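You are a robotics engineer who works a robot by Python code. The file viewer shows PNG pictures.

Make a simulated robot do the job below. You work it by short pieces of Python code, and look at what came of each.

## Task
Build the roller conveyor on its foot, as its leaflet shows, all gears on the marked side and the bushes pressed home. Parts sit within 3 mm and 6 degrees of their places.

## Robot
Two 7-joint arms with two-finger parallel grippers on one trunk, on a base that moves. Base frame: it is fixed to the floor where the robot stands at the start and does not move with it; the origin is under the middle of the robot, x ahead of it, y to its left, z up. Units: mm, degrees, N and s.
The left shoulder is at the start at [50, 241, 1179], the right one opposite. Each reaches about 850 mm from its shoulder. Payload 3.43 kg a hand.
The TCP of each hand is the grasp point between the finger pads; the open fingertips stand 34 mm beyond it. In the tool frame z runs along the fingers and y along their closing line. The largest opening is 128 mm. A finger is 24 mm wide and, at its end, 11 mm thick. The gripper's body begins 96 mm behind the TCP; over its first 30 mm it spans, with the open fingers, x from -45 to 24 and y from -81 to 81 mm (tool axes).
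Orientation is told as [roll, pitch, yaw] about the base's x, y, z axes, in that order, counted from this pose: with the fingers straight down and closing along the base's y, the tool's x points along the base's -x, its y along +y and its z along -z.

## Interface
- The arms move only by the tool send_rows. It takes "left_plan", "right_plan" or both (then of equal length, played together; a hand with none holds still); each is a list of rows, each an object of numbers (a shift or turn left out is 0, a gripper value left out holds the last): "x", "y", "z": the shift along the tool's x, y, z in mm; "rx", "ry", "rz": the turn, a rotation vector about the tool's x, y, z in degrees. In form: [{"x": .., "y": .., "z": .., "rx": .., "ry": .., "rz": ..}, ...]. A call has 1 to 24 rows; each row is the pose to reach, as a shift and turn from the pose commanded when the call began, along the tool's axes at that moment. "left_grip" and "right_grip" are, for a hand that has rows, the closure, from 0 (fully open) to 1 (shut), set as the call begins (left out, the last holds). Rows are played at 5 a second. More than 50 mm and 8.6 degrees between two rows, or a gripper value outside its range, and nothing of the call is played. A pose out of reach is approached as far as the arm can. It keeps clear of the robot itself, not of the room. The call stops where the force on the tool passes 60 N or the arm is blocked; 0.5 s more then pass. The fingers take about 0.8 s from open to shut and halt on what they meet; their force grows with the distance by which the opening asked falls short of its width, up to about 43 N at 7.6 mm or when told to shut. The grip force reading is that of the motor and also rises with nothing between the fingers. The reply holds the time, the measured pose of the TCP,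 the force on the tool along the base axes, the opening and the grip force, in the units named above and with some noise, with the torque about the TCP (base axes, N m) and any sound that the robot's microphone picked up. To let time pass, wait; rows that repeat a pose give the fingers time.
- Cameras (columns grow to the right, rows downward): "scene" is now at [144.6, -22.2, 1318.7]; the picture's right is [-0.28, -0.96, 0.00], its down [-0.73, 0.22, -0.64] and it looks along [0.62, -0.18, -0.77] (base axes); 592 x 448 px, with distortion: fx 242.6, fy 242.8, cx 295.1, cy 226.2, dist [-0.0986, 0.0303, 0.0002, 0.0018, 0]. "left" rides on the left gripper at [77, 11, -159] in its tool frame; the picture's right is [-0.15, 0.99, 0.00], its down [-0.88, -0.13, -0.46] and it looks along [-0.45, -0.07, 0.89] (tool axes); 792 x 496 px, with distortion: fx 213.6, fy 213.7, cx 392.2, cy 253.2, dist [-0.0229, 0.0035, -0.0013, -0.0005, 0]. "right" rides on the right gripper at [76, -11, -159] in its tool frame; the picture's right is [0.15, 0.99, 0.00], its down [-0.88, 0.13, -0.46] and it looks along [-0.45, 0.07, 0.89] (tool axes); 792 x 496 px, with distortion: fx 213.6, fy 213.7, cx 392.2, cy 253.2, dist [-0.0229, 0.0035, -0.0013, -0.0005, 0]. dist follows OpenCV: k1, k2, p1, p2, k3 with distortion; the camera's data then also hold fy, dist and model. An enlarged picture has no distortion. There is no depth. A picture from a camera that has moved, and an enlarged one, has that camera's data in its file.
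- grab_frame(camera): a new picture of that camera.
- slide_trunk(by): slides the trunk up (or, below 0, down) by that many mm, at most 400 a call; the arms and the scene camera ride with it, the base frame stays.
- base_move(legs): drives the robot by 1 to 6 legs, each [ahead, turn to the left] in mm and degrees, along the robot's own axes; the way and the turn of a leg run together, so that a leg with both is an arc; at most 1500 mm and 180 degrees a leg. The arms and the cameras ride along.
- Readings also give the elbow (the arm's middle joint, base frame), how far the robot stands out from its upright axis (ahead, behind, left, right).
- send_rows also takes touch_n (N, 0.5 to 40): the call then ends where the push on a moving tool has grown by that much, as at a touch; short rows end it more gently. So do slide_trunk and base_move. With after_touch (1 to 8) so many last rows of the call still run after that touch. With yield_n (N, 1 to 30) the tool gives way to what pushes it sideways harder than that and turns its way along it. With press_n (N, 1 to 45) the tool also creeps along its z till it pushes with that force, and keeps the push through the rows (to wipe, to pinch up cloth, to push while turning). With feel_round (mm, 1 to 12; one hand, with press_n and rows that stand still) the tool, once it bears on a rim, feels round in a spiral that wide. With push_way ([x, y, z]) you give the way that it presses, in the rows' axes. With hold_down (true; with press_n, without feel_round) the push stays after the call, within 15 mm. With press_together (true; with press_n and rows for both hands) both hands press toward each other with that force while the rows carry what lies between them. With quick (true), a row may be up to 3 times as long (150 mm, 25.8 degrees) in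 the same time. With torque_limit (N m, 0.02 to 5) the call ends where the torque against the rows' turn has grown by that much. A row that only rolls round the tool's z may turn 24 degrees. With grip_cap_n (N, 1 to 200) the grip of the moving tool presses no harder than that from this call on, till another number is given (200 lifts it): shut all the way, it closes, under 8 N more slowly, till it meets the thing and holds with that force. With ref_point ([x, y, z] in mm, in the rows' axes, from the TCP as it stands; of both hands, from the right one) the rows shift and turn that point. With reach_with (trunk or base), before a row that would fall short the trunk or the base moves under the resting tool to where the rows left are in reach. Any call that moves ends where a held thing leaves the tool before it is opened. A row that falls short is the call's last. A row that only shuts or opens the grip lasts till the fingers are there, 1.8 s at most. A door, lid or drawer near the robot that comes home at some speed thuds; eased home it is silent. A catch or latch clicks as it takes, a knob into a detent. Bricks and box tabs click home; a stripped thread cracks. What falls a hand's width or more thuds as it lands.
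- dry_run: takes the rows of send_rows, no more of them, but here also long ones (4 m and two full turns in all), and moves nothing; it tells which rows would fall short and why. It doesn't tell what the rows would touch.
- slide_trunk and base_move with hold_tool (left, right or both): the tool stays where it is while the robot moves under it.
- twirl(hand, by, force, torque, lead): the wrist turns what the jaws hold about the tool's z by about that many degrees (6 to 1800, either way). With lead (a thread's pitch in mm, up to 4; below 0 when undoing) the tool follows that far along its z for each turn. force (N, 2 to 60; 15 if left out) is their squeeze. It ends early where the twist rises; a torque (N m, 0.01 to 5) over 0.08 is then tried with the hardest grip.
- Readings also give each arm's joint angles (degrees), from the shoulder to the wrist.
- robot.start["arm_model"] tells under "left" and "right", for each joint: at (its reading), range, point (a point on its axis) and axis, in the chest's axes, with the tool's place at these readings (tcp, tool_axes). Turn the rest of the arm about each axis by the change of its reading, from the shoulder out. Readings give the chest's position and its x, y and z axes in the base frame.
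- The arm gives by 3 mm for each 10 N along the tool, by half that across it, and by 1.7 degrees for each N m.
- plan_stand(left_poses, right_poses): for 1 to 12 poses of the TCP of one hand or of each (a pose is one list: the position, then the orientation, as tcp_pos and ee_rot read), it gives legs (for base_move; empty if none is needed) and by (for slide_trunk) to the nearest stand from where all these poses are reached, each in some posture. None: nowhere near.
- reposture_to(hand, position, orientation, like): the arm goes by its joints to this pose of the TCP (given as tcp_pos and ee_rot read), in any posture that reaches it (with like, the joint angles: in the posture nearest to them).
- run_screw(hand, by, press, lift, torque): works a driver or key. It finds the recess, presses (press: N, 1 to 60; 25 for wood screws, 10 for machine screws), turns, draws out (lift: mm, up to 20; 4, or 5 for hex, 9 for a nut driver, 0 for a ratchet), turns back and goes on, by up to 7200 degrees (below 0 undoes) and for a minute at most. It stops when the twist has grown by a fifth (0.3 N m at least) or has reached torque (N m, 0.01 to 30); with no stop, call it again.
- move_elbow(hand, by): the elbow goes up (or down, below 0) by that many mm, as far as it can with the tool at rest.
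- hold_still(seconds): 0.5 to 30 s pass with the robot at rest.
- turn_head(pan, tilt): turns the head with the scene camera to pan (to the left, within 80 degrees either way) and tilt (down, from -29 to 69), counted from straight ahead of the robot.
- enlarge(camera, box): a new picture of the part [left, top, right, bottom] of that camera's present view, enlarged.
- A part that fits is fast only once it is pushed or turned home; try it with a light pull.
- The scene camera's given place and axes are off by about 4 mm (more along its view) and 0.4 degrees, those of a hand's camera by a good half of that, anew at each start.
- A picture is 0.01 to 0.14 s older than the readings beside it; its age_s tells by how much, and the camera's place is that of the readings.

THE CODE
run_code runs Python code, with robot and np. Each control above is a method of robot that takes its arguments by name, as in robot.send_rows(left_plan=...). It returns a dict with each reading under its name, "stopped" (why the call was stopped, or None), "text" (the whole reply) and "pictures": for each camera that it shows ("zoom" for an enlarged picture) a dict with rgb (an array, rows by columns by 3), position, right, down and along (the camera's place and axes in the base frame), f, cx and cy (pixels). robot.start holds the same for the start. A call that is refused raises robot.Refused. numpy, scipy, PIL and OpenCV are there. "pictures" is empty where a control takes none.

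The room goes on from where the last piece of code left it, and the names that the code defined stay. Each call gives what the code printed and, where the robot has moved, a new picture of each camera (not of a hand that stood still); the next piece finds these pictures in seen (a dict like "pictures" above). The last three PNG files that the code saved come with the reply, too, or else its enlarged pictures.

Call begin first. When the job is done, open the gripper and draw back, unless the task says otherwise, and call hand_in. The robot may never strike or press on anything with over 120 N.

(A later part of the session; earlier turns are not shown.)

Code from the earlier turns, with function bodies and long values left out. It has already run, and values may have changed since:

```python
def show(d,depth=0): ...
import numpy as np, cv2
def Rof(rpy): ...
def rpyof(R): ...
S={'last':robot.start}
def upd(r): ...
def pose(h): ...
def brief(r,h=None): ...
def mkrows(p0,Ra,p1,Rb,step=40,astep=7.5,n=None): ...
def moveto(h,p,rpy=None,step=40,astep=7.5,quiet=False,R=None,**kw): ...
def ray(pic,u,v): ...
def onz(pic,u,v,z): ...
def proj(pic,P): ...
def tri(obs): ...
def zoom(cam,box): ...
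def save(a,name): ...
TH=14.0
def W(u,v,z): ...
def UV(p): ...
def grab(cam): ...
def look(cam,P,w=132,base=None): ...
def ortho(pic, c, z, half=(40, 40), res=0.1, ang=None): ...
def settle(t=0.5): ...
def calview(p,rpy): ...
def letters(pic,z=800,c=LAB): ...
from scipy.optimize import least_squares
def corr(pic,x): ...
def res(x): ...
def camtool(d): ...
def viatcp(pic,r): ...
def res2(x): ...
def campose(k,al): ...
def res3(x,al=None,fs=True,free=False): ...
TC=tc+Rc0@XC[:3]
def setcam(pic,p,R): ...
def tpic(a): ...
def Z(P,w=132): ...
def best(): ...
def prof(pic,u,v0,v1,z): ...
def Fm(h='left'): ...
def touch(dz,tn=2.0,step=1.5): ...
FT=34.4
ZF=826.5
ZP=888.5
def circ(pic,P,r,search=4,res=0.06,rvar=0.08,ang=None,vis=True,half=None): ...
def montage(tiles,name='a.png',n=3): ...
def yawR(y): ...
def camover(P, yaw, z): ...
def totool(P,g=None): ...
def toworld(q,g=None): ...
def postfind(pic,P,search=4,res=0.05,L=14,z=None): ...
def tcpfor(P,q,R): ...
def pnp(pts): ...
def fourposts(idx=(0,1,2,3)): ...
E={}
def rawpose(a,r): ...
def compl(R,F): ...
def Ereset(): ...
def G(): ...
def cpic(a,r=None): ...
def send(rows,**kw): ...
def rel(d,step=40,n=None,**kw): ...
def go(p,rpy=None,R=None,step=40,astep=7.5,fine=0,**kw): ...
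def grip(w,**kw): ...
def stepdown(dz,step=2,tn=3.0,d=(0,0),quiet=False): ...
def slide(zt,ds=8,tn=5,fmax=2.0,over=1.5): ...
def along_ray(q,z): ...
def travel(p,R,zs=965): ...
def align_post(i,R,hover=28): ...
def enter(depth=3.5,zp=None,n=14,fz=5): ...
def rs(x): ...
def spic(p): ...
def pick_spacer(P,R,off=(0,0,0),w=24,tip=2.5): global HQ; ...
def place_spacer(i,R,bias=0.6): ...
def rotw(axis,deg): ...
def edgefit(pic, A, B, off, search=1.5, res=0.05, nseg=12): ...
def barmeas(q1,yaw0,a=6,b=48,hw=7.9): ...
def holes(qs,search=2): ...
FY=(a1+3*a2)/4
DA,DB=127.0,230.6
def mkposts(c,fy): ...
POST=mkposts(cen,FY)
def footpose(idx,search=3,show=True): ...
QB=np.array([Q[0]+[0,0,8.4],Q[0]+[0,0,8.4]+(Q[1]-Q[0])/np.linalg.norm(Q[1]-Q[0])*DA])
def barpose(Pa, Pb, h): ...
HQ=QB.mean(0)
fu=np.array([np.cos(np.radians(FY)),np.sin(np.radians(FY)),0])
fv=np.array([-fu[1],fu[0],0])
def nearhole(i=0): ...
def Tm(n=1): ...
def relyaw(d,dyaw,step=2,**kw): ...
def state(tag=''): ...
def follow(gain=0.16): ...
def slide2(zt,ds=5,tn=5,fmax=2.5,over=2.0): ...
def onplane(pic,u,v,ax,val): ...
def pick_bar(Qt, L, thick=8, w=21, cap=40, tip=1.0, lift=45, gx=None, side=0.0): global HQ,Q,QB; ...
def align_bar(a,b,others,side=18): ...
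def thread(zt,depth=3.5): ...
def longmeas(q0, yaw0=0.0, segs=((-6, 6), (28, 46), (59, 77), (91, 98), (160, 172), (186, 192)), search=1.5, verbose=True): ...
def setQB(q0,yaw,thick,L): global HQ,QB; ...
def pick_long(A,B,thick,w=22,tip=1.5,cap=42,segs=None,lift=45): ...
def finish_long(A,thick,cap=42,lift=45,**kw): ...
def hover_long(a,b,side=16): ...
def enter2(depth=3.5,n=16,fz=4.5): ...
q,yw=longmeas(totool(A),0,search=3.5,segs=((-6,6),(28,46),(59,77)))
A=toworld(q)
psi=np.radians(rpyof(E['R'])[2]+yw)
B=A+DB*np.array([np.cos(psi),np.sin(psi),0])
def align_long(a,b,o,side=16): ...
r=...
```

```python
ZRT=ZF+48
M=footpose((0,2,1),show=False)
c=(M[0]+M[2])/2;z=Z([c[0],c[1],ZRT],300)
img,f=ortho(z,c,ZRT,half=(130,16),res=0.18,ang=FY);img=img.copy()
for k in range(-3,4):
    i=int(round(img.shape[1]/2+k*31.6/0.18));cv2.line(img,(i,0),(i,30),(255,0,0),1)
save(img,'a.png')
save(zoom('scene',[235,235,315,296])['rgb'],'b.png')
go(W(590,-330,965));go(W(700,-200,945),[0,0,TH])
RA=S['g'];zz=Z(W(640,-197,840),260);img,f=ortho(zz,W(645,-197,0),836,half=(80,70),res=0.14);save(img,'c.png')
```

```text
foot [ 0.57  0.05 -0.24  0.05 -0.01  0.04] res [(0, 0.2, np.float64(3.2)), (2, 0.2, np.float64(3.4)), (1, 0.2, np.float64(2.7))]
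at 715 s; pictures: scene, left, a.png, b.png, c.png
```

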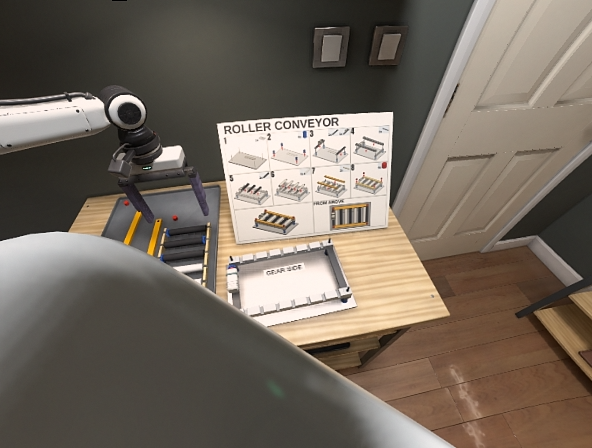

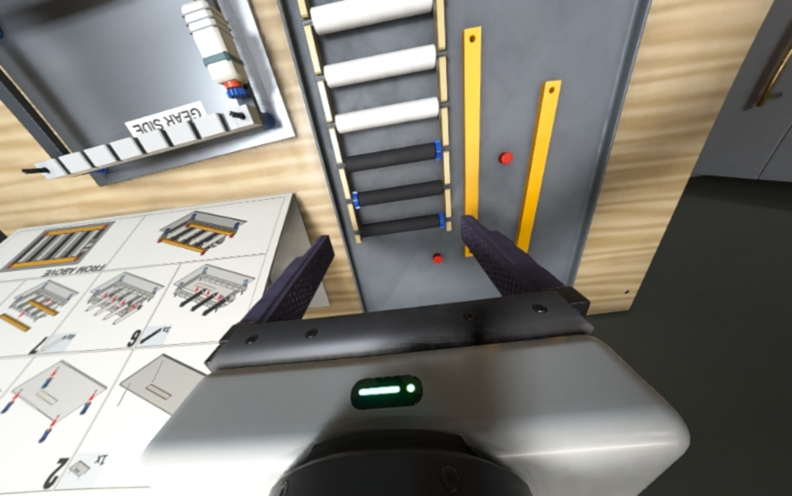

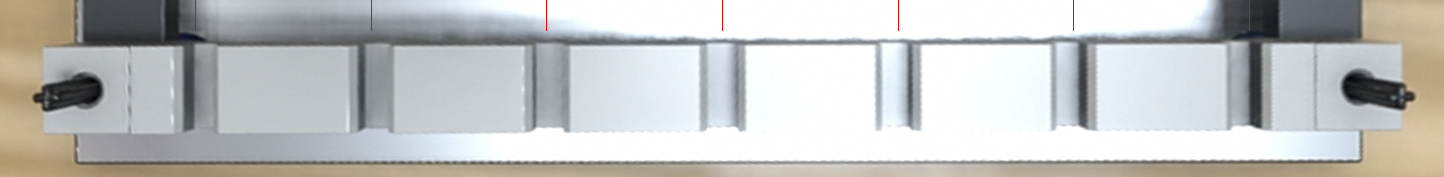

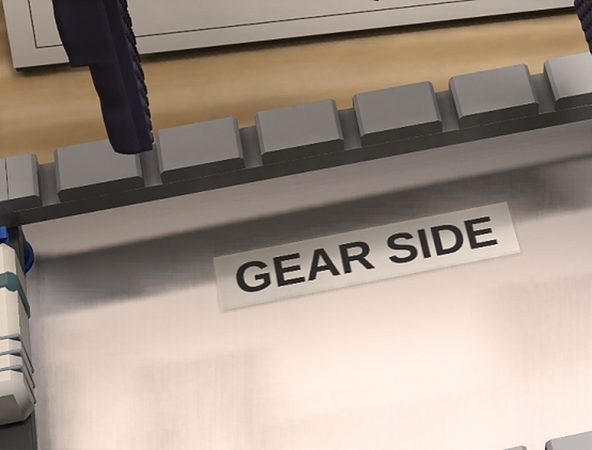

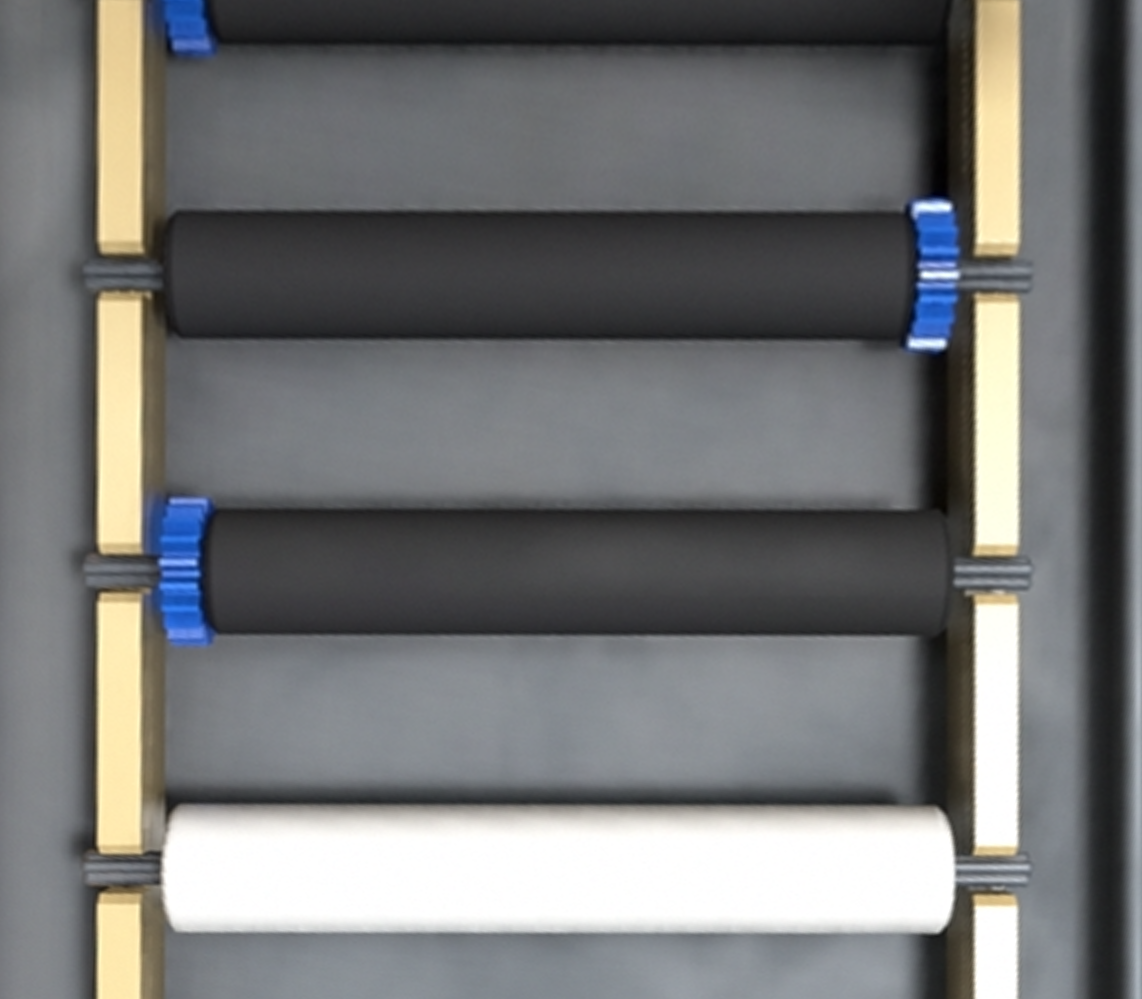

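```python
grip(30)
go(W(660,-220,970))
r=upd(robot.base_move(legs=[[0,29]]));brief(r,'left');print(r['robot x, y, heading'],r['chest position'])
upd(robot.turn_head(pan=0,tilt=52));settle();Ereset();G()
ZA=837.5;RR=8.8;AX=66.3;PITCH=31.35
def rollmeas(qc,yaw0=0.0,search=1.5,segs=((22,34),(34,46),(-34,-22),(-46,-34)),verbose=True):
    C=toworld(qc);psi=np.radians(rpyof(E['R'])[2]+yaw0);d=np.array([np.cos(psi),np.sin(psi),0]);n=np.array([-d[1],d[0],0])
    zn=Z(C-d*45,150);zf=Z(C+d*45,132);rows=[]
    for a,b in segs:
        z=zn if a>0 else zf
        for sg in (1,-1):
            e,s_=edgefit(z,C-d*b,C-d*a,sg*RR,search=search,nseg=4);rows.append((-(a+b)/2,sg,e.mean()))
    rows=np.array(rows);f=lambda x:(x[0]+x[1]*rows[:,0]/100+rows[:,1]*x[2]-rows[:,2])
    t=least_squares(lambda x:np.r_[f(x),(x[2]-RR)*1.0,x[1]*0.1],[0,0,RR],loss='cauchy',f_scale=0.08)
    C=C+n*t.x[0];yaw=yaw0+np.degrees(t.x[1]/100);psi=np.radians(rpyof(E['R'])[2]+yaw);d=np.array([np.cos(psi),np.sin(psi),0]);n=np.array([-d[1],d[0],0])
    e1,_=edgefit(zn,C+n*1.6,C-n*1.6,-AX,search=search+0.8,nseg=3);e2,_=edgefit(zf,C+n*1.6,C-n*1.6,AX+0.8,search=search+1.2,nseg=3)
    C=C+d*(e1.mean()+AX)
    ims=[]
    for z,sg in ((zn,-1),(zf,1)):
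        im=cv2.resize(ortho(z,C+d*sg*58,C[2],half=(14,14),res=0.07,ang=np.degrees(psi))[0],(380,380));k=380/28
        y=int(190-sg*(AX-58)*k);cv2.line(im,(130,y),(250,y),(0,255,0),1)
        for s_ in (-1,1): x=int(190+s_*RR*k);cv2.line(im,(x,0 if sg<0 else 280),(x,100 if sg<0 else 379),(0,255,0),1)
        ims.append(im)
    S['vis']=np.hstack(ims)
    if verbose: print('roll',totool(C),'yaw %.2f r %.2f len %.2f'%(yaw,t.x[2],e2.mean()-e1.mean()),'res',np.round(f(t.x),2))
    return totool(C),yaw
KC=W(635,-195.2,ZA)
go(W(620,-120,950),[0,0,TH+60]);go([KC[0],KC[1],ZA+20+FT],[0,0,TH+90],step=20)
print(S['last']['left_joint angles'])
q,yw=rollmeas(totool(KC),0,search=3);save(S['vis'],'a.png');print(UV(toworld(q)))
```

```text
left p [496.1, 145.5, 969.0] rot [-0.2, 0.0, 43.1] F [0.2, -0.2, -0.5] T [-0.01, 0.02, 0.04] w 30.3 gf 0.1
[212.3, -330.1, 1.6] [215.9, -328.8, 1199.5]
[61.0, 52.6, -65.3, 102.4, 73.1, -94.6, 147.6]
roll [-0.19  0.35 54.2 ] yaw 0.00 r 8.82 len 132.17 res [ 0.02  0.    0.01 -0.03 -0.03  0.01 -0.53  0.03]
[ 634.84 -194.24  837.5 ]
at 726 s; pictures: scene, right, left, a.png
```

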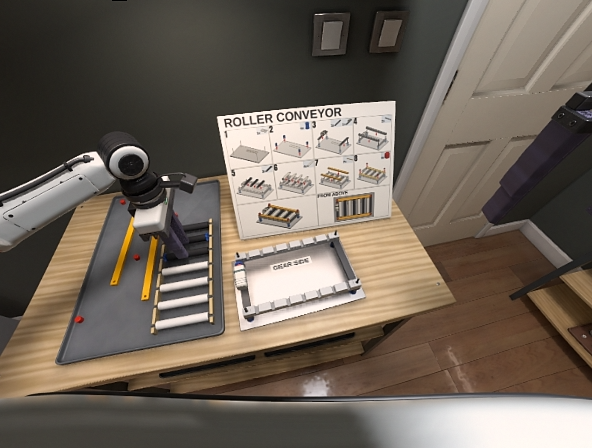

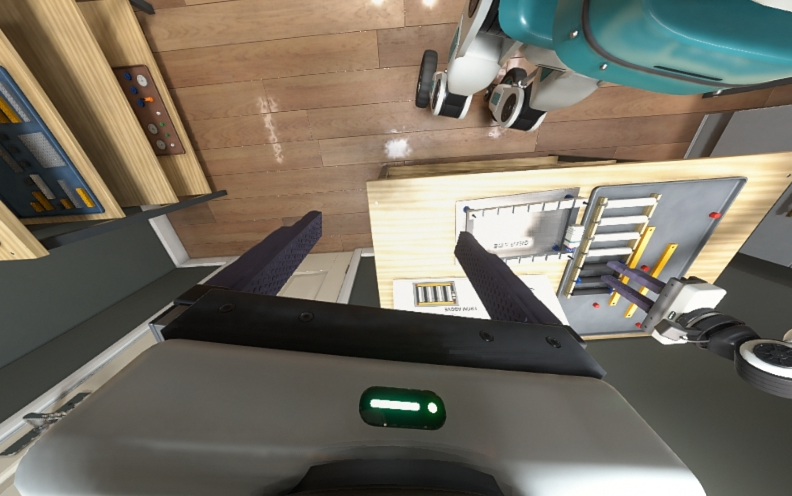

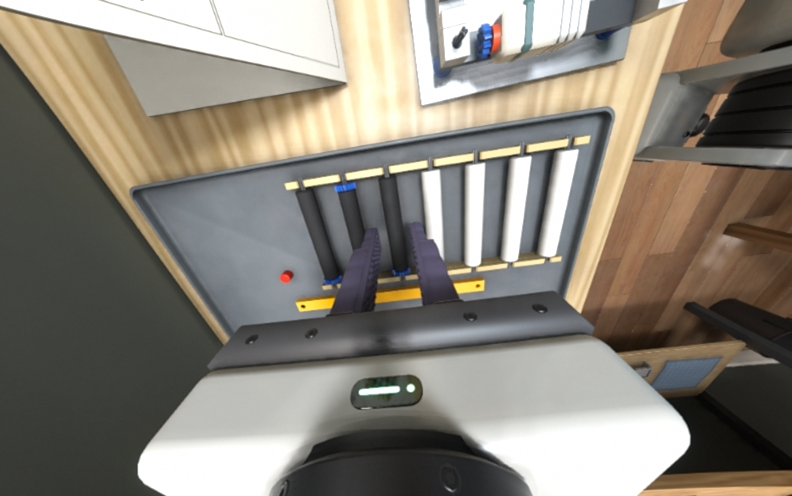

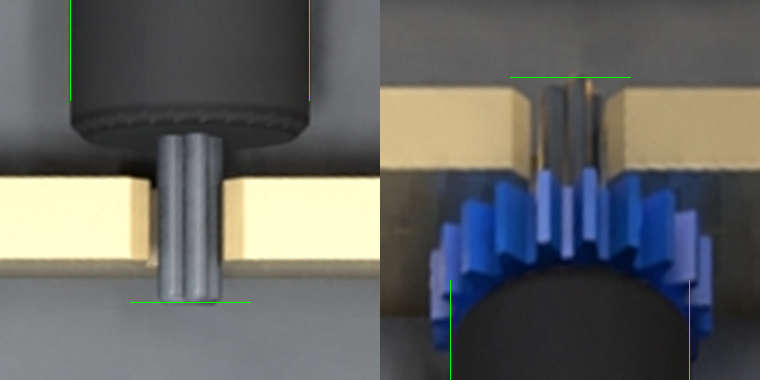

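```python
AX=65.45;ZS=ZF+48-5.7
def pick_roller(C,yaw,below=5,gx=0.0,w=28):
    global HQ
    grip(w);R=yawR(yaw);C=np.array([C[0],C[1],ZA])
    go(C+R[:,0]*gx+[0,0,18+FT],R=R,step=20)
    q,yw=rollmeas(totool(C),0,search=3);C=toworld(q);R=yawR(rpyof(E['R'])[2]+yw)
    r=go(C+R[:,0]*gx+[0,0,-below+FT],R=R,step=3,touch_n=3)
    if r['stopped']: return False
    q,yw=rollmeas(totool(C),0,search=2.5);C=toworld(q)
    print(grip(0,grip_cap_n=25),Fm())
    r=rel([0,0,12],step=3,touch_n=4)
    if r['stopped']: print('lift stopped',Fm());return False
    rel([0,0,30],step=15)
    q[1]=0.33;q,yw=rollmeas(q,0);save(S['vis'],'a.png');HQ=q;S['q']=(q,yw);print(S['last']['left_gripper_width'],Fm())
    return True
def slotpose(M,k,z):
    c=M.mean(0);a=(M[1]-M[0]+M[3]-M[2]);l=(M[0]-M[2]+M[1]-M[3]);l/=np.linalg.norm(l)
    C=c+l*(4-k)*PITCH;C[2]=z+(c[2]-ZP)*0.7;R=yawR(np.degrees(np.arctan2(a[1],a[0]))-S['q'][1]);return C,R
def visposts():
    out=[]
    for i in range(4):
        q=totool(POST[i]);u,v=proj(S['g'],POST[i])[0];t=(20-TC[2])/(q[2]-TC[2]);m=TC+(q-TC)*t
        if 12<v<280 and 20<u<770 and not(abs(m[1])<45 and m[0]<22): out.append(i)
    return tuple(out)
def hover_roller(k):
    C,R=slotpose(POST,k,ZS+22)
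    go(tcpfor(C,HQ,R)+[0,0,30],R=R);go(tcpfor(C,HQ,R),R=R,step=10)
    M=footpose(visposts());C,R=slotpose(M,k,ZS+11);go(tcpfor(C,HQ,R),R=R,step=4,touch_n=3)
    for it in range(2):
        M=footpose(visposts());C,R=slotpose(M,k,ZS+11);d=C-toworld(HQ);print('off',UV(d),'dyaw %.2f'%(rpyof(R)[2]-rpyof(E['R'])[2]))
        if np.linalg.norm(d[:2])<0.6 or it==1: break
        relyaw([d[0]*.85,d[1]*.85,0],rpyof(R)[2]-rpyof(E['R'])[2])
    return d
if pick_roller(toworld(q),TH+90):
    go([E['p'][0],E['p'][1],965],step=25);go(W(580,-230,965),[0,0,FY]);go(W(540,-380,965))
    d=hover_roller(2);save(Z(toworld(HQ)+fu*-10,260)['rgb'],'b.png')
```

```text
roll [ 0.57  0.27 52.35] yaw -0.02 r 8.79 len 131.75 res [ 0.02 -0.01  0.02 -0.03 -0.04  0.   -0.    0.03]
roll [ 0.68  0.19 29.68] yaw 0.01 r 8.78 len 131.90 res [ 0.02  0.    0.01 -0.03 -0.81 -0.   -0.01  0.02]
(16.5, 23.3) [ 0.2   0.11 -0.06]
roll [ 0.48  0.41 29.68] yaw -0.00 r 8.76 len 131.74 res [ 0.01 -0.   -0.   -0.01  1.44  0.01  1.66 -0.02]
16.5 [ 0.22  0.07 -0.14]
foot [-0.46 -0.25 -1.57  0.09 -0.04 -0.04] res [(0, 0.1, np.float64(2.5)), (2, 0.4, np.float64(3.9))]
foot [ 0.03 -0.64 -1.16  0.07 -0.03 -0.08] res [(0, 0.1, np.float64(2.5)), (2, 0.3, np.float64(4.1))]
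off [ 0.4  -1.21  0.25] dyaw -0.13
foot [ 0.01 -0.11 -1.06  0.07 -0.03  0.22] res [(0, 0.1, np.float64(2.6)), (2, 0.3, np.float64(4.0))]
off [-0.36  0.12  0.09] dyaw 0.38
at 747 s; pictures: scene, left, a.png, b.png
```

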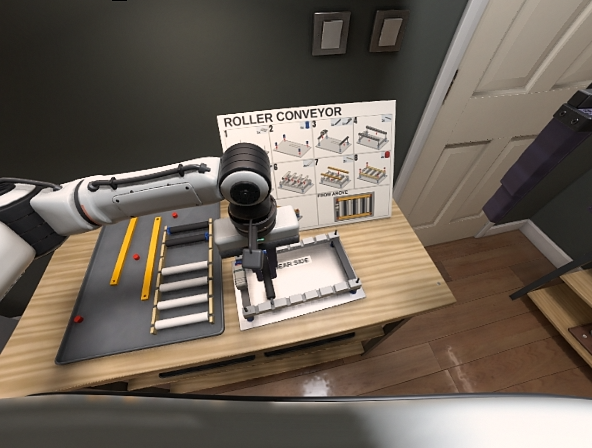

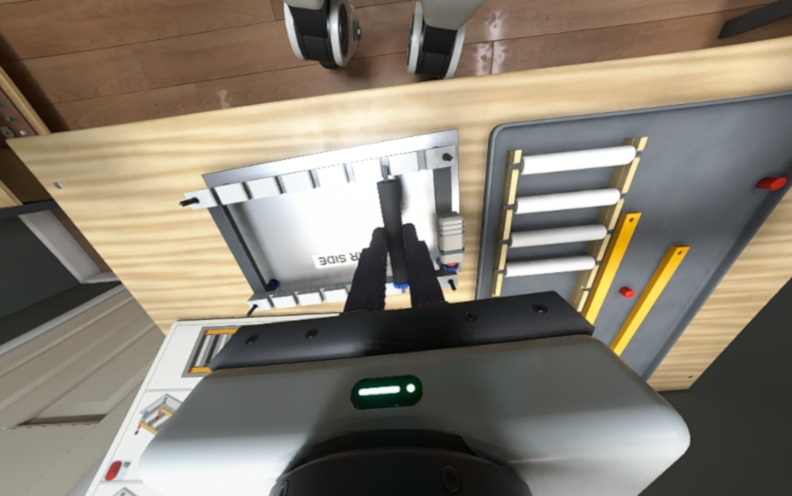

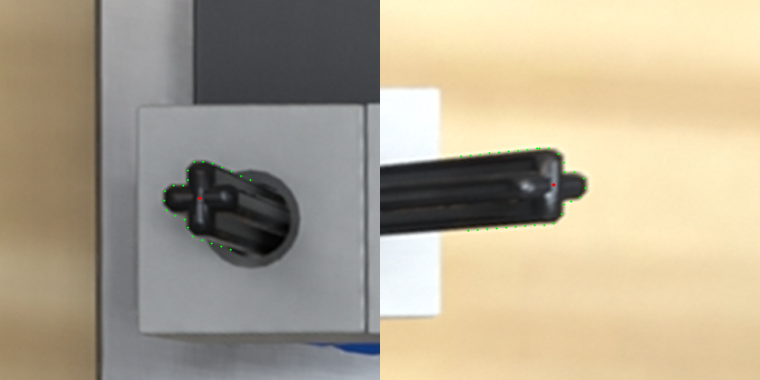

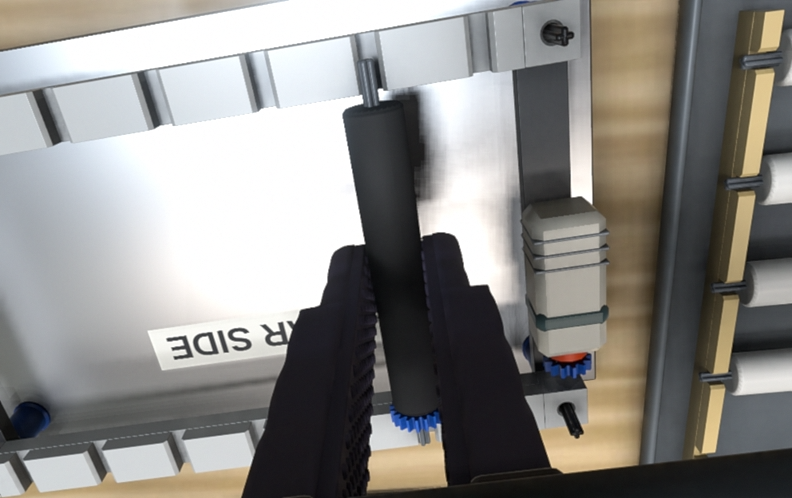

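```python
def seat_roller(wopen=24):
    e=slide2(ZS,ds=3,tn=3,fmax=2.0,over=3.0);print('seat',e)
    if abs(e)>2.5: return False
    if Fm()[2]>1.5: rel([0,0,0.5])
    print(grip(wopen),Fm());r=rel([0,0,18],step=3,touch_n=3);print('up',r['stopped'],Fm())
    if r['stopped']: return False
    rel([0,0,45],step=20);return True
print(seat_roller(26));save(Z(toworld([20,0,80]),260)['rgb'],'b.png')
```

```text
slide [ 514.75 -384.45  876.19] yaw 16.59 F [-0.02 -0.24 -0.07] T [ 0.02 -0.01  0.01]
  STOP [ 514.57 -384.15  876.05] yaw 16.59 F [0.43 0.98 0.65] T [0.09 0.01 0.02]
  STOP [ 514.58 -384.45  875.77] yaw 16.58 F [0.27 0.72 0.1 ] T [ 0.02 -0.    0.02]
  STOP [ 514.68 -384.41  875.51] yaw 16.58 F [-0.2   0.37  0.07] T [ 0.   -0.02 -0.03]
  STOP [ 515.26 -384.61  875.47] yaw 16.58 F [0.36 0.81 0.1 ] T [ 0.08 -0.06 -0.03]
  STOP [ 514.53 -384.6   876.63] yaw 16.59 F [-0.32  0.24  0.56] T [ 0.01 -0.04  0.02]
  STOP [ 514.64 -384.46  876.28] yaw 16.60 F [-0.3   0.44  0.35] T [-0.05 -0.03  0.01]
  STOP [ 514.7  -384.4   876.23] yaw 16.60 F [-0.18  0.47  0.5 ] T [ 0.   -0.06  0.  ]
  STOP [ 514.59 -384.29  876.23] yaw 16.60 F [-0.04  0.4   0.48] T [-0.01 -0.01 -0.01]
  STOP [ 515.16 -384.11  875.96] yaw 16.58 F [-0.4   1.35 -0.04] T [0.11 0.02 0.05]
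  STOP [ 515.33 -384.32  876.27] yaw 16.56 F [0.23 1.01 1.07] T [ 0.08 -0.03  0.  ]
  STOP [ 513.94 -384.4   876.01] yaw 16.54 F [0.05 0.54 0.24] T [ 0.02 -0.04  0.02]
  STOP [ 514.   -384.23  875.7 ] yaw 16.54 F [-0.08  0.69  0.42] T [-0.01 -0.02  0.03]
  STOP [ 514.41 -384.25  876.11] yaw 16.54 F [-0.6  -0.27 -0.03] T [-0.04 -0.01  0.02]
  STOP [ 514.83 -384.12  875.29] yaw 16.53 F [-0.25  0.58 -0.33] T [-0.   -0.02  0.02]
  STOP [ 514.62 -384.06  875.31] yaw 16.58 F [0.27 1.13 0.42] T [0.07 0.   0.01]
  STOP [ 514.39 -384.28  875.35] yaw 16.53 F [0.2  1.3  0.71] T [ 0.07 -0.04  0.01]
  STOP [ 514.3  -384.25  875.36] yaw 16.58 F [0.28 1.24 0.63] T [ 0.05 -0.    0.02]
  STOP [ 514.34 -383.96  875.19] yaw 16.54 F [-0.39  0.74  0.14] T [0.04 0.   0.  ]
  slide [ 514.9  -383.84  872.18] yaw 16.78 F [0.18 2.39 1.01] T [ 0.09 -0.05  0.13]
  STOP [ 514.48 -383.72  870.64] yaw 16.73 F [0.38 1.38 0.08] T [0.07 0.04 0.12]
  slide [ 514.33 -383.44  870.34] yaw 16.83 F [0.45 2.55 0.79] T [0.08 0.01 0.11]
  slide [ 514.34 -383.26  870.56] yaw 16.89 F [0.24 1.43 2.45] T [0.   0.1  0.04]
seat 1.7607790511660824
(25.7, 0.1) [-0.03 -0.08  0.08]
up None [ 0.01 -0.23 -0.03]
True
at 800 s; pictures: scene, left, b.png
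```

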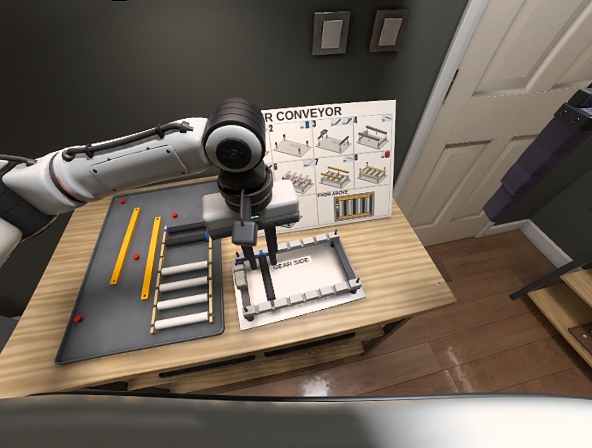

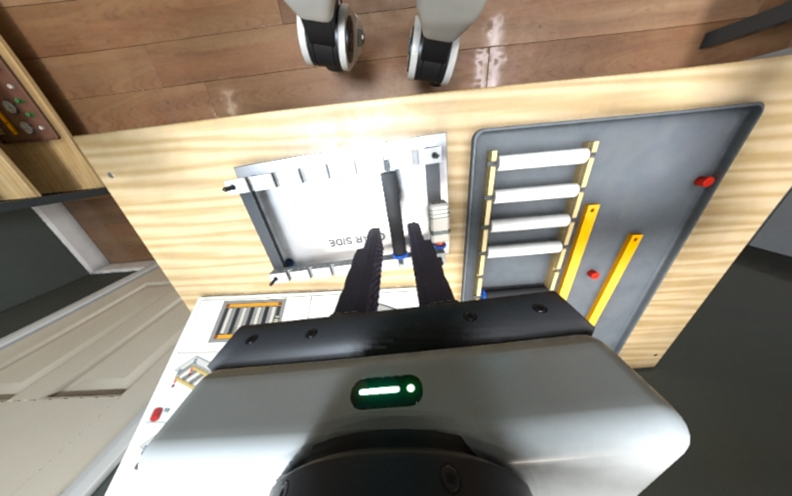

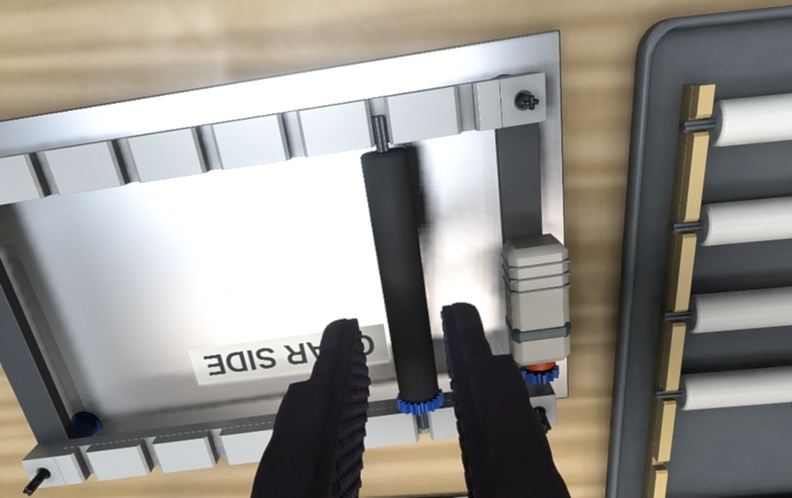

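```python
save(zoom('scene',[225,240,305,310])['rgb'],'a.png')
C,R=slotpose(POST,2,870.5)
q,yw=rollmeas(totool(C),0,search=2.5);save(S['vis'],'b.png');M=footpose(visposts(),show=False);print(UV(toworld(q)-slotpose(M,2,870.5)[0]))
```

```text
roll [ 1.19  0.51 92.59] yaw -0.06 r 8.71 len 132.24 res [-0.01 -0.01  0.25 -0.   -0.   -0.01  0.01  0.  ]
foot [ 0.21  0.2  -1.29  0.08 -0.04  0.08] res [(0, 0.1, np.float64(2.5)), (2, 0.4, np.float64(3.8))]
[-0.63  0.9   0.9 ]
at 800 s; pictures: a.png, b.png
```

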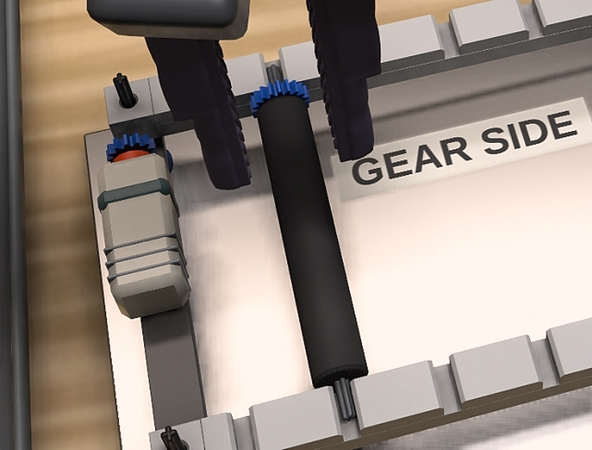

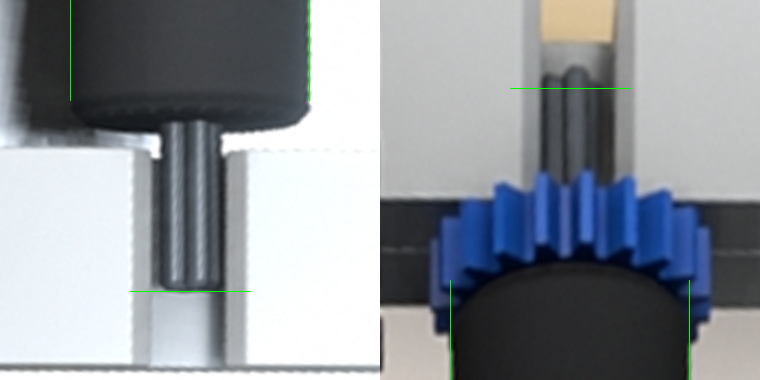

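```python
DA,DB=126.7,230.0;PITCH=31.55;ZS=870.3;POST=mkposts(POST.mean(0),FY+0.05)
def hover_roller(k):
    C,R=slotpose(POST,k,ZS+22)
    go(tcpfor(C,HQ,R)+[0,0,30],R=R);go(tcpfor(C,HQ,R),R=R,step=10)
    M=footpose(visposts(),show=False);C,R=slotpose(M,k,ZS+11);go(tcpfor(C,HQ,R),R=R,step=4,touch_n=3)
    for it in range(4):
        M=footpose(visposts(),show=False);C,R=slotpose(M,k,ZS+11);d=C-toworld(HQ);dy=rpyof(R)[2]-rpyof(E['R'])[2];print('off',UV(d),'dyaw %.2f'%dy)
        if (abs(d@fv)<0.45 and abs(d@fu)<0.8 and abs(dy)<0.22) or it==3: break
        relyaw([d[0]*.7,d[1]*.7,0],dy*0.6)
    return d
def seat_roller(wopen=24):
    r=rel([0,0,-(toworld(HQ)[2]-ZS-1.0)],step=1.2,touch_n=4);state('STOP' if r['stopped'] else 'down')
    for n in range(16):
        F,lat,dy=follow();rem=toworld(HQ)[2]-ZS
        if rem<1.3 and F[2]>2.0 or rem<-2.5: break
        if F[2]>7: print('blocked');return False
        relyaw([lat[0],lat[1],-(0.8 if F[2]<3 else 0.3)],dy);state('seat')
    e=toworld(HQ)[2]-ZS;print('seat',e)
    if abs(e)>2.0: return False
    if Fm()[2]>1.5: rel([0,0,0.5])
    print(grip(wopen),Fm());r=rel([0,0,18],step=3,touch_n=3);print('up',r['stopped'],Fm())
    if r['stopped']: return False
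    rel([0,0,45],step=20);return True
def to_rack(C,yaw):
    go([E['p'][0],E['p'][1],965],step=25);go(W(570,-260,965),[0,0,TH+(yaw-TH)*0.4]);go([C[0],C[1],945],[0,0,yaw])
def to_foot():
    go([E['p'][0],E['p'][1],965],step=25);go(W(580,-230,965),[0,0,FY]);go(W(545,-400,965))
C=W(676.7,-194.5,ZA);to_rack(C,TH-90)
if pick_roller(C,TH-90):
    to_foot();d=hover_roller(4);save(Z(toworld(HQ)+fu*-10,260)['rgb'],'b.png')
```

```text
roll [ 3.41  0.64 52.74] yaw 0.18 r 8.75 len 132.23 res [ 0.   -0.01  0.02 -0.01 -0.   -0.01 -1.26  0.41]
roll [-1.39 -0.63 29.67] yaw 0.19 r 8.81 len 130.50 res [ 0.    0.    0.01 -0.01 -0.44 -0.   -1.73  0.01]
(16.6, 22.6) [-1.99 -0.15  0.02]
roll [-1.49  0.37 29.67] yaw -0.04 r 8.77 len 132.52 res [-0.   -0.02  0.    0.01  1.5   0.03  0.84 -0.04]
16.6 [-0.1   0.02  0.01]
foot [-0.23  0.64 -0.57  0.06 -0.03  0.12] res [(0, 0.2, np.float64(3.8)), (1, 0.2, np.float64(3.1)), (2, 0.2, np.float64(3.8))]
foot [-0.39 -0.57 -0.97  0.02 -0.04 -0.08] res [(0, 0.2, np.float64(3.9)), (2, 0.2, np.float64(3.7))]
off [-0.66 -1.   -0.37] dyaw -0.26
foot [ 0.37 -0.43 -0.68  0.01 -0.03 -0.17] res [(0, 0.1, np.float64(3.8)), (2, 0.1, np.float64(3.8))]
off [ 0.49 -0.27 -0.43] dyaw -0.26
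foot [ 0.13  0.37 -0.71  0.02 -0.03  0.1 ] res [(0, 0.1, np.float64(3.9)), (2, 0.1, np.float64(3.9))]
off [ 0.09  0.68 -0.76] dyaw 0.20
foot [ 0.16 -0.22 -0.6   0.01 -0.03  0.19] res [(0, 0.1, np.float64(3.9)), (2, 0.1, np.float64(3.8))]
off [-0.06 -0.33 -0.73] dyaw 0.22
at 830 s; pictures: scene, left, a.png, b.png
```

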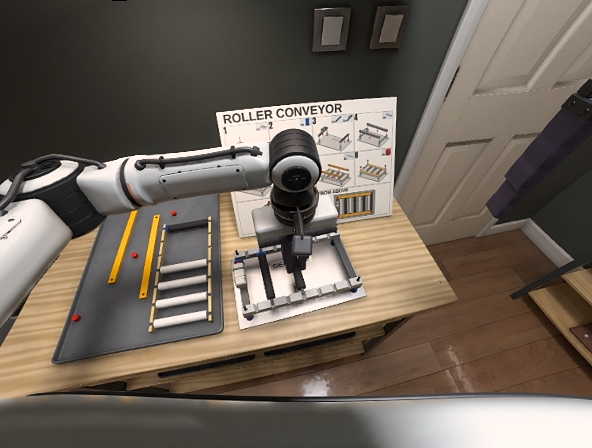

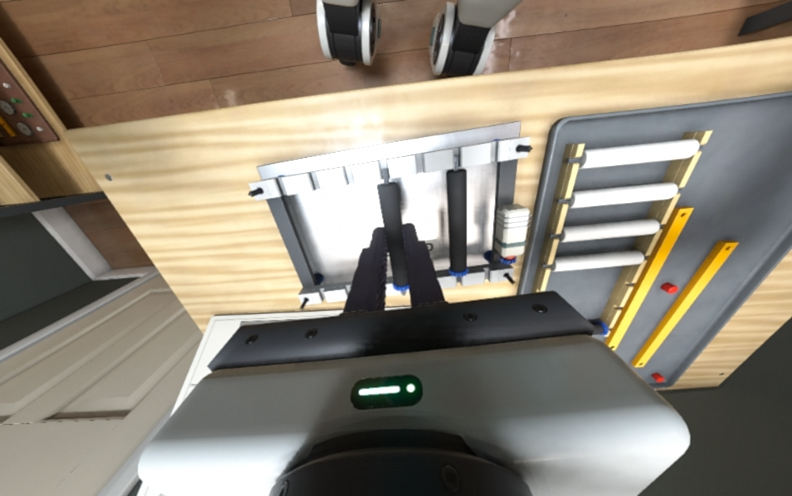

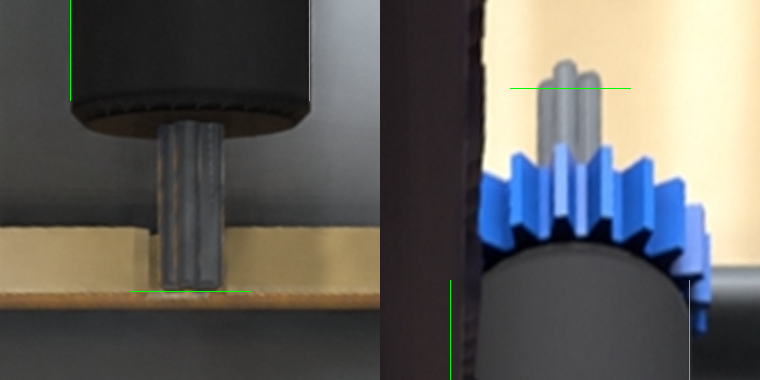

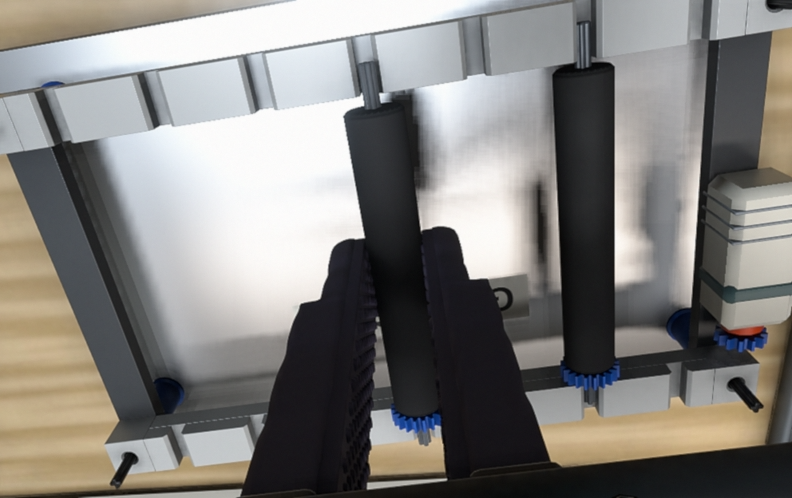

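```python
if seat_roller(26):
    C=W(718.5,-194.5,ZA)
    go([E['p'][0],E['p'][1],965],step=25);go(W(570,-260,965),[0,0,TH+20]);go(W(620,-170,960),[0,0,TH+90]);go([C[0],C[1],930])
    if pick_roller(C,TH+90):
        go([E['p'][0],E['p'][1],945],step=25);go(W(620,-180,965))
        to_foot();d=hover_roller(6);save(Z(toworld(HQ)+fu*-10,260)['rgb'],'b.png')
```

```text
down [ 517.86 -446.93  871.19] yaw 16.82 F [ 0.08 -0.22 -0.06] T [-0.02  0.04  0.01]
  seat [ 517.91 -446.98  870.42] yaw 16.79 F [ 0.21  0.04 -0.43] T [ 0.02 -0.    0.01]
  seat [ 517.88 -447.04  869.73] yaw 16.76 F [-0.02 -0.11  0.79] T [-0.03  0.05  0.01]
  seat [ 517.91 -447.03  869.54] yaw 16.75 F [0.88 0.16 1.8 ] T [-0.02  0.13  0.03]
  seat [ 517.86 -447.03  869.65] yaw 16.73 F [0.2  0.06 4.74] T [ 0.02  0.09 -0.01]
seat -0.6534153459206209
(26.1, 0.1) [-0.13 -0.1   0.  ]
up None [ 0.08  0.5  -0.38]
roll [ 0.01 -0.74 52.2 ] yaw 0.41 r 8.84 len 130.42 res [ 0.1   0.06 -0.02 -0.07  0.01  0.64 -0.1   0.77]
roll [ 0.87 -0.05 29.17] yaw -0.10 r 8.79 len 131.75 res [ 0.03 -0.02  0.01 -0.03 -0.53  0.01 -0.23  0.03]
(16.9, 23.4) [-0.15 -0.14 -0.43]
roll [ 1.41  0.39 29.17] yaw -0.17 r 8.76 len 132.51 res [ 0.   -0.   -0.   -0.    0.79  0.01  0.87 -0.02]
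16.9 [-0.02  0.03 -0.32]
foot [ 0.08 -1.   -0.72  0.18 -0.85  0.04] res [(0, 1.7, np.float64(2.0)), (1, 1.6, np.float64(1.9)), (2, 0.3, np.float64(3.4))]
foot [ 0.06 -0.1  -0.78  0.15 -0.85  0.09] res [(0, 1.6, np.float64(1.4)), (1, 1.5, np.float64(2.0)), (2, 0.3, np.float64(3.3))]
off [0.38 0.9  0.21] dyaw 0.09
foot [ 0.25 -0.29 -0.7   0.02 -0.06  0.03] res [(0, 0.4, np.float64(1.2)), (1, 0.4, np.float64(2.0)), (2, 0.2, np.float64(3.3))]
off [-0.06  0.26  0.08] dyaw 0.00
at 878 s; pictures: scene, left, a.png, b.png
```

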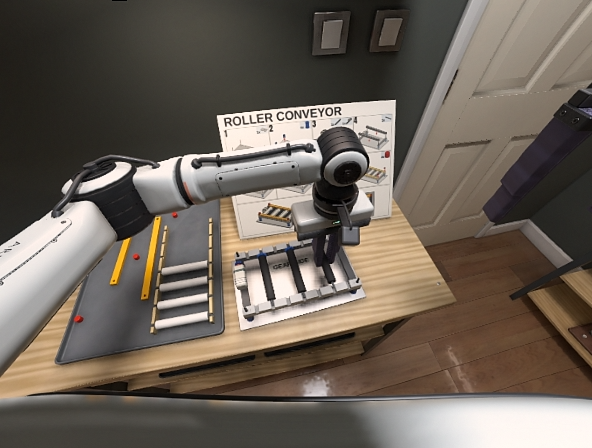

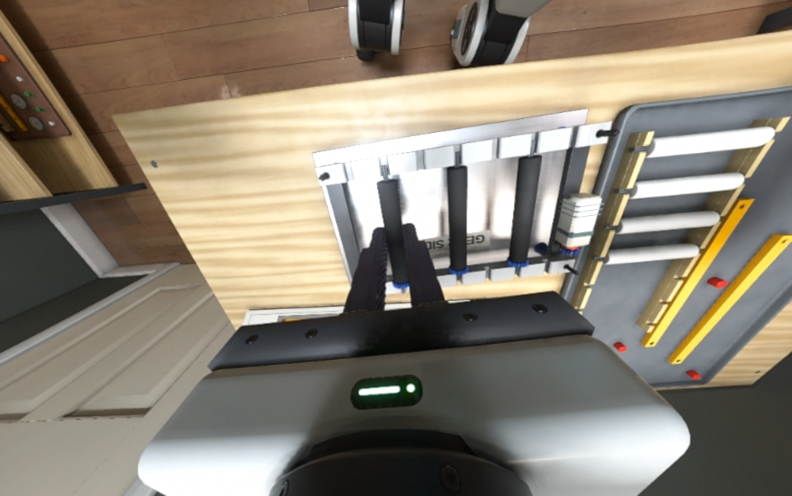

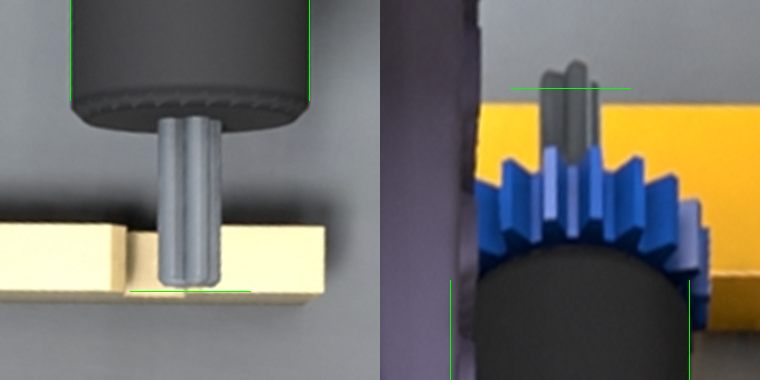

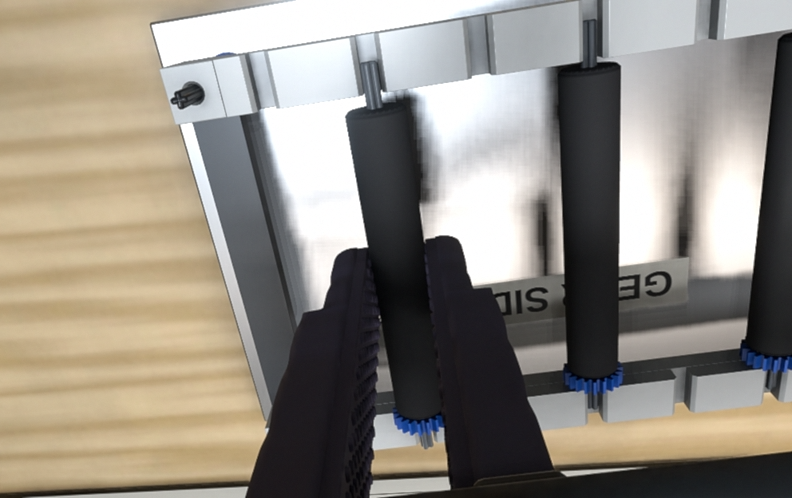

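```python
ZS=870.0
if seat_roller(26):
    C=W(593,-194.5,ZA);to_rack(C,TH-90)
    if pick_roller(C,TH-90,below=4):
        to_foot();d=hover_roller(7);save(Z(toworld(HQ)+fu*-10,260)['rgb'],'b.png')
```

```text
down [ 521.13 -510.6   870.92] yaw 17.03 F [-0.33 -0.02  0.26] T [ 0.01  0.02 -0.02]
  seat [ 521.12 -510.65  870.53] yaw 17.03 F [0.06 0.46 1.79] T [-0.02  0.16  0.04]
  seat [ 521.18 -510.73  869.89] yaw 17.03 F [0.66 0.42 2.34] T [-0.02  0.13  0.01]
seat -0.10778039433193953
(25.9, 0.1) [-0.1  -0.39  0.09]
up None [-0.14  0.19 -0.12]
roll [ 0.72 -0.4  51.74] yaw 0.02 r 8.85 len 134.26 res [-0.04  0.04 -0.04  0.04  0.02 -0.01  0.03 -0.05]
roll [ 0.65  0.45 30.48] yaw 0.04 r 8.82 len 133.22 res [-0.02  0.03 -0.03  0.02  0.01 -0.    0.02 -0.04]
(16.7, 22.7) [-0.08 -0.04  0.1 ]
roll [ 0.75  0.44 30.48] yaw 0.00 r 8.83 len 132.72 res [-0.01  0.01 -0.01  0.01  1.36  0.01  1.71 -0.01]
16.7 [-0.33  0.    0.03]
foot [ 0.13 -0.19 -0.7  -0.22  0.51 -0.02] res [(0, 1.3, np.float64(2.5)), (1, 2.1, np.float64(1.4)), (2, 0.2, np.float64(2.9))]
foot [ 0.08  0.35 -0.33  0.01 -0.08 -0.02] res [(0, 0.3, np.float64(2.6)), (1, 0.3, np.float64(1.2)), (2, 0.1, np.float64(2.9))]
off [-0.19  1.03  0.32] dyaw -0.04
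foot [ 0.73 -0.18 -0.32  0.02 -0.08 -0.05] res [(0, 0.4, np.float64(2.7)), (1, 0.3, np.float64(1.3)), (2, 0.1, np.float64(3.0))]
off [ 0.52 -0.19  0.27] dyaw -0.06
at 919 s; pictures: scene, left, a.png, b.png
```

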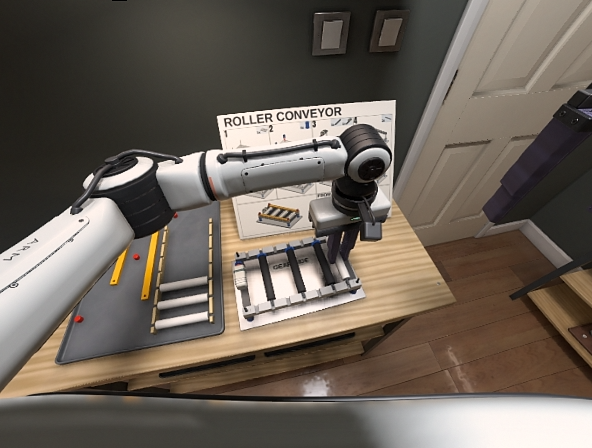

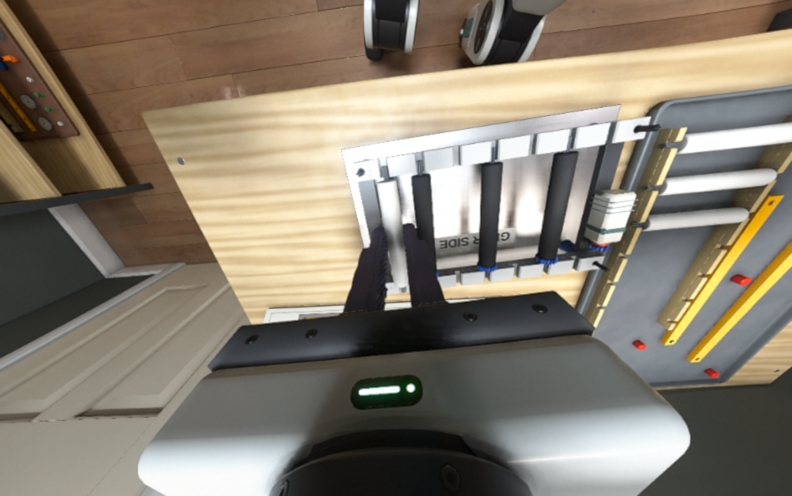

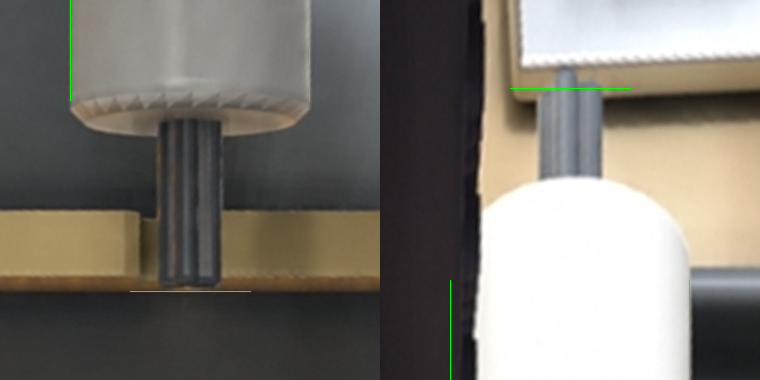

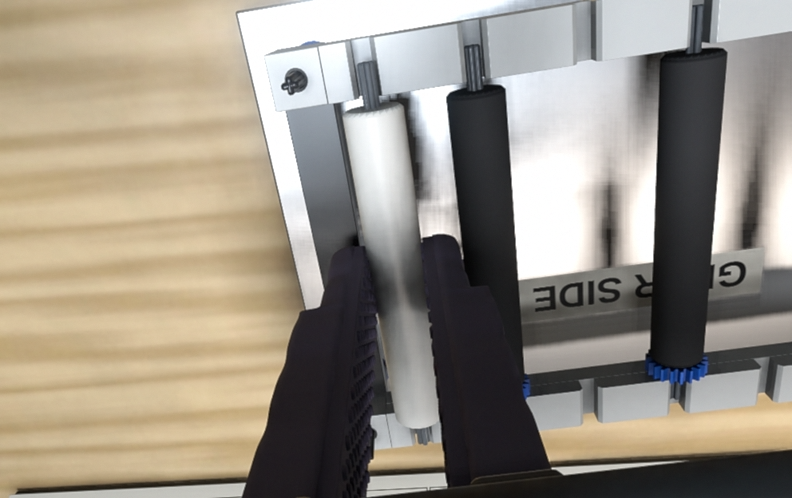

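```python
if seat_roller(20.5):
    save(Z(toworld([20,0,80]),260)['rgb'],'c.png')
    C=W(551.3,-194.5,ZA);to_rack(C,TH-90)
    if pick_roller(C,TH-90,below=4):
        to_foot();d=hover_roller(5);save(Z(toworld(HQ)+fu*-10,260)['rgb'],'b.png')
```

```text
down [ 522.18 -541.7   871.23] yaw 16.85 F [ 0.41 -0.34  0.05] T [-0.06 -0.06  0.  ]
  seat [ 522.08 -541.75  870.98] yaw 16.86 F [0.52 0.01 1.23] T [0.01 0.04 0.02]
  seat [ 521.94 -541.81  870.77] yaw 16.86 F [ 0.49 -0.07  2.55] T [ 0.02  0.05 -0.01]
seat 0.7719403761385593
(22.5, 0.1) [-0.02 -0.21  0.03]
up None [ 0.26 -0.29 -0.17]
roll [-0.21 -0.13 52.33] yaw 0.14 r 8.88 len 132.74 res [-0.04  0.04 -0.04  0.05  0.02 -0.01  0.02 -0.04]
roll [ 1.42  0.06 30.39] yaw 0.16 r 8.86 len 133.60 res [-0.03  0.04 -0.03  0.03  0.01 -0.01  0.02 -0.03]
(16.9, 22.8) [-0.24 -0.13 -0.39]
roll [ 1.17  0.4  30.39] yaw 0.05 r 8.83 len 131.59 res [-0.02 -0.03 -0.    0.08  1.47  0.02  1.75 -0.02]
16.9 [ 0.1   0.06 -0.22]
foot [-0.38 -0.54 -0.48  0.04 -0.03 -0.05] res [(0, 0.3, np.float64(3.8)), (1, 0.3, np.float64(1.7)), (2, 0.2, np.float64(3.5))]
foot [ 0.43 -0.52 -0.57  0.12 -0.12 -0.11] res [(0, 0.5, np.float64(3.7)), (1, 0.6, np.float64(1.7)), (2, 0.3, np.float64(3.5))]
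off [ 1.01 -0.22 -0.01] dyaw -0.12
foot [ 0.79 -0.54 -0.65  0.08 -0.12 -0.13] res [(0, 0.4, np.float64(3.6)), (1, 0.4, np.float64(1.5)), (2, 0.2, np.float64(3.6))]
off [ 0.92 -0.23 -0.05] dyaw -0.12
foot [ 0.32 -0.37 -0.66  0.07 -0.09 -0.15] res [(0, 0.4, np.float64(3.7)), (1, 0.3, np.float64(1.6)), (2, 0.2, np.float64(3.7))]
off [-0.04 -0.02 -0.11] dyaw -0.12
at 959 s; pictures: scene, left, c.png, a.png, b.png
```

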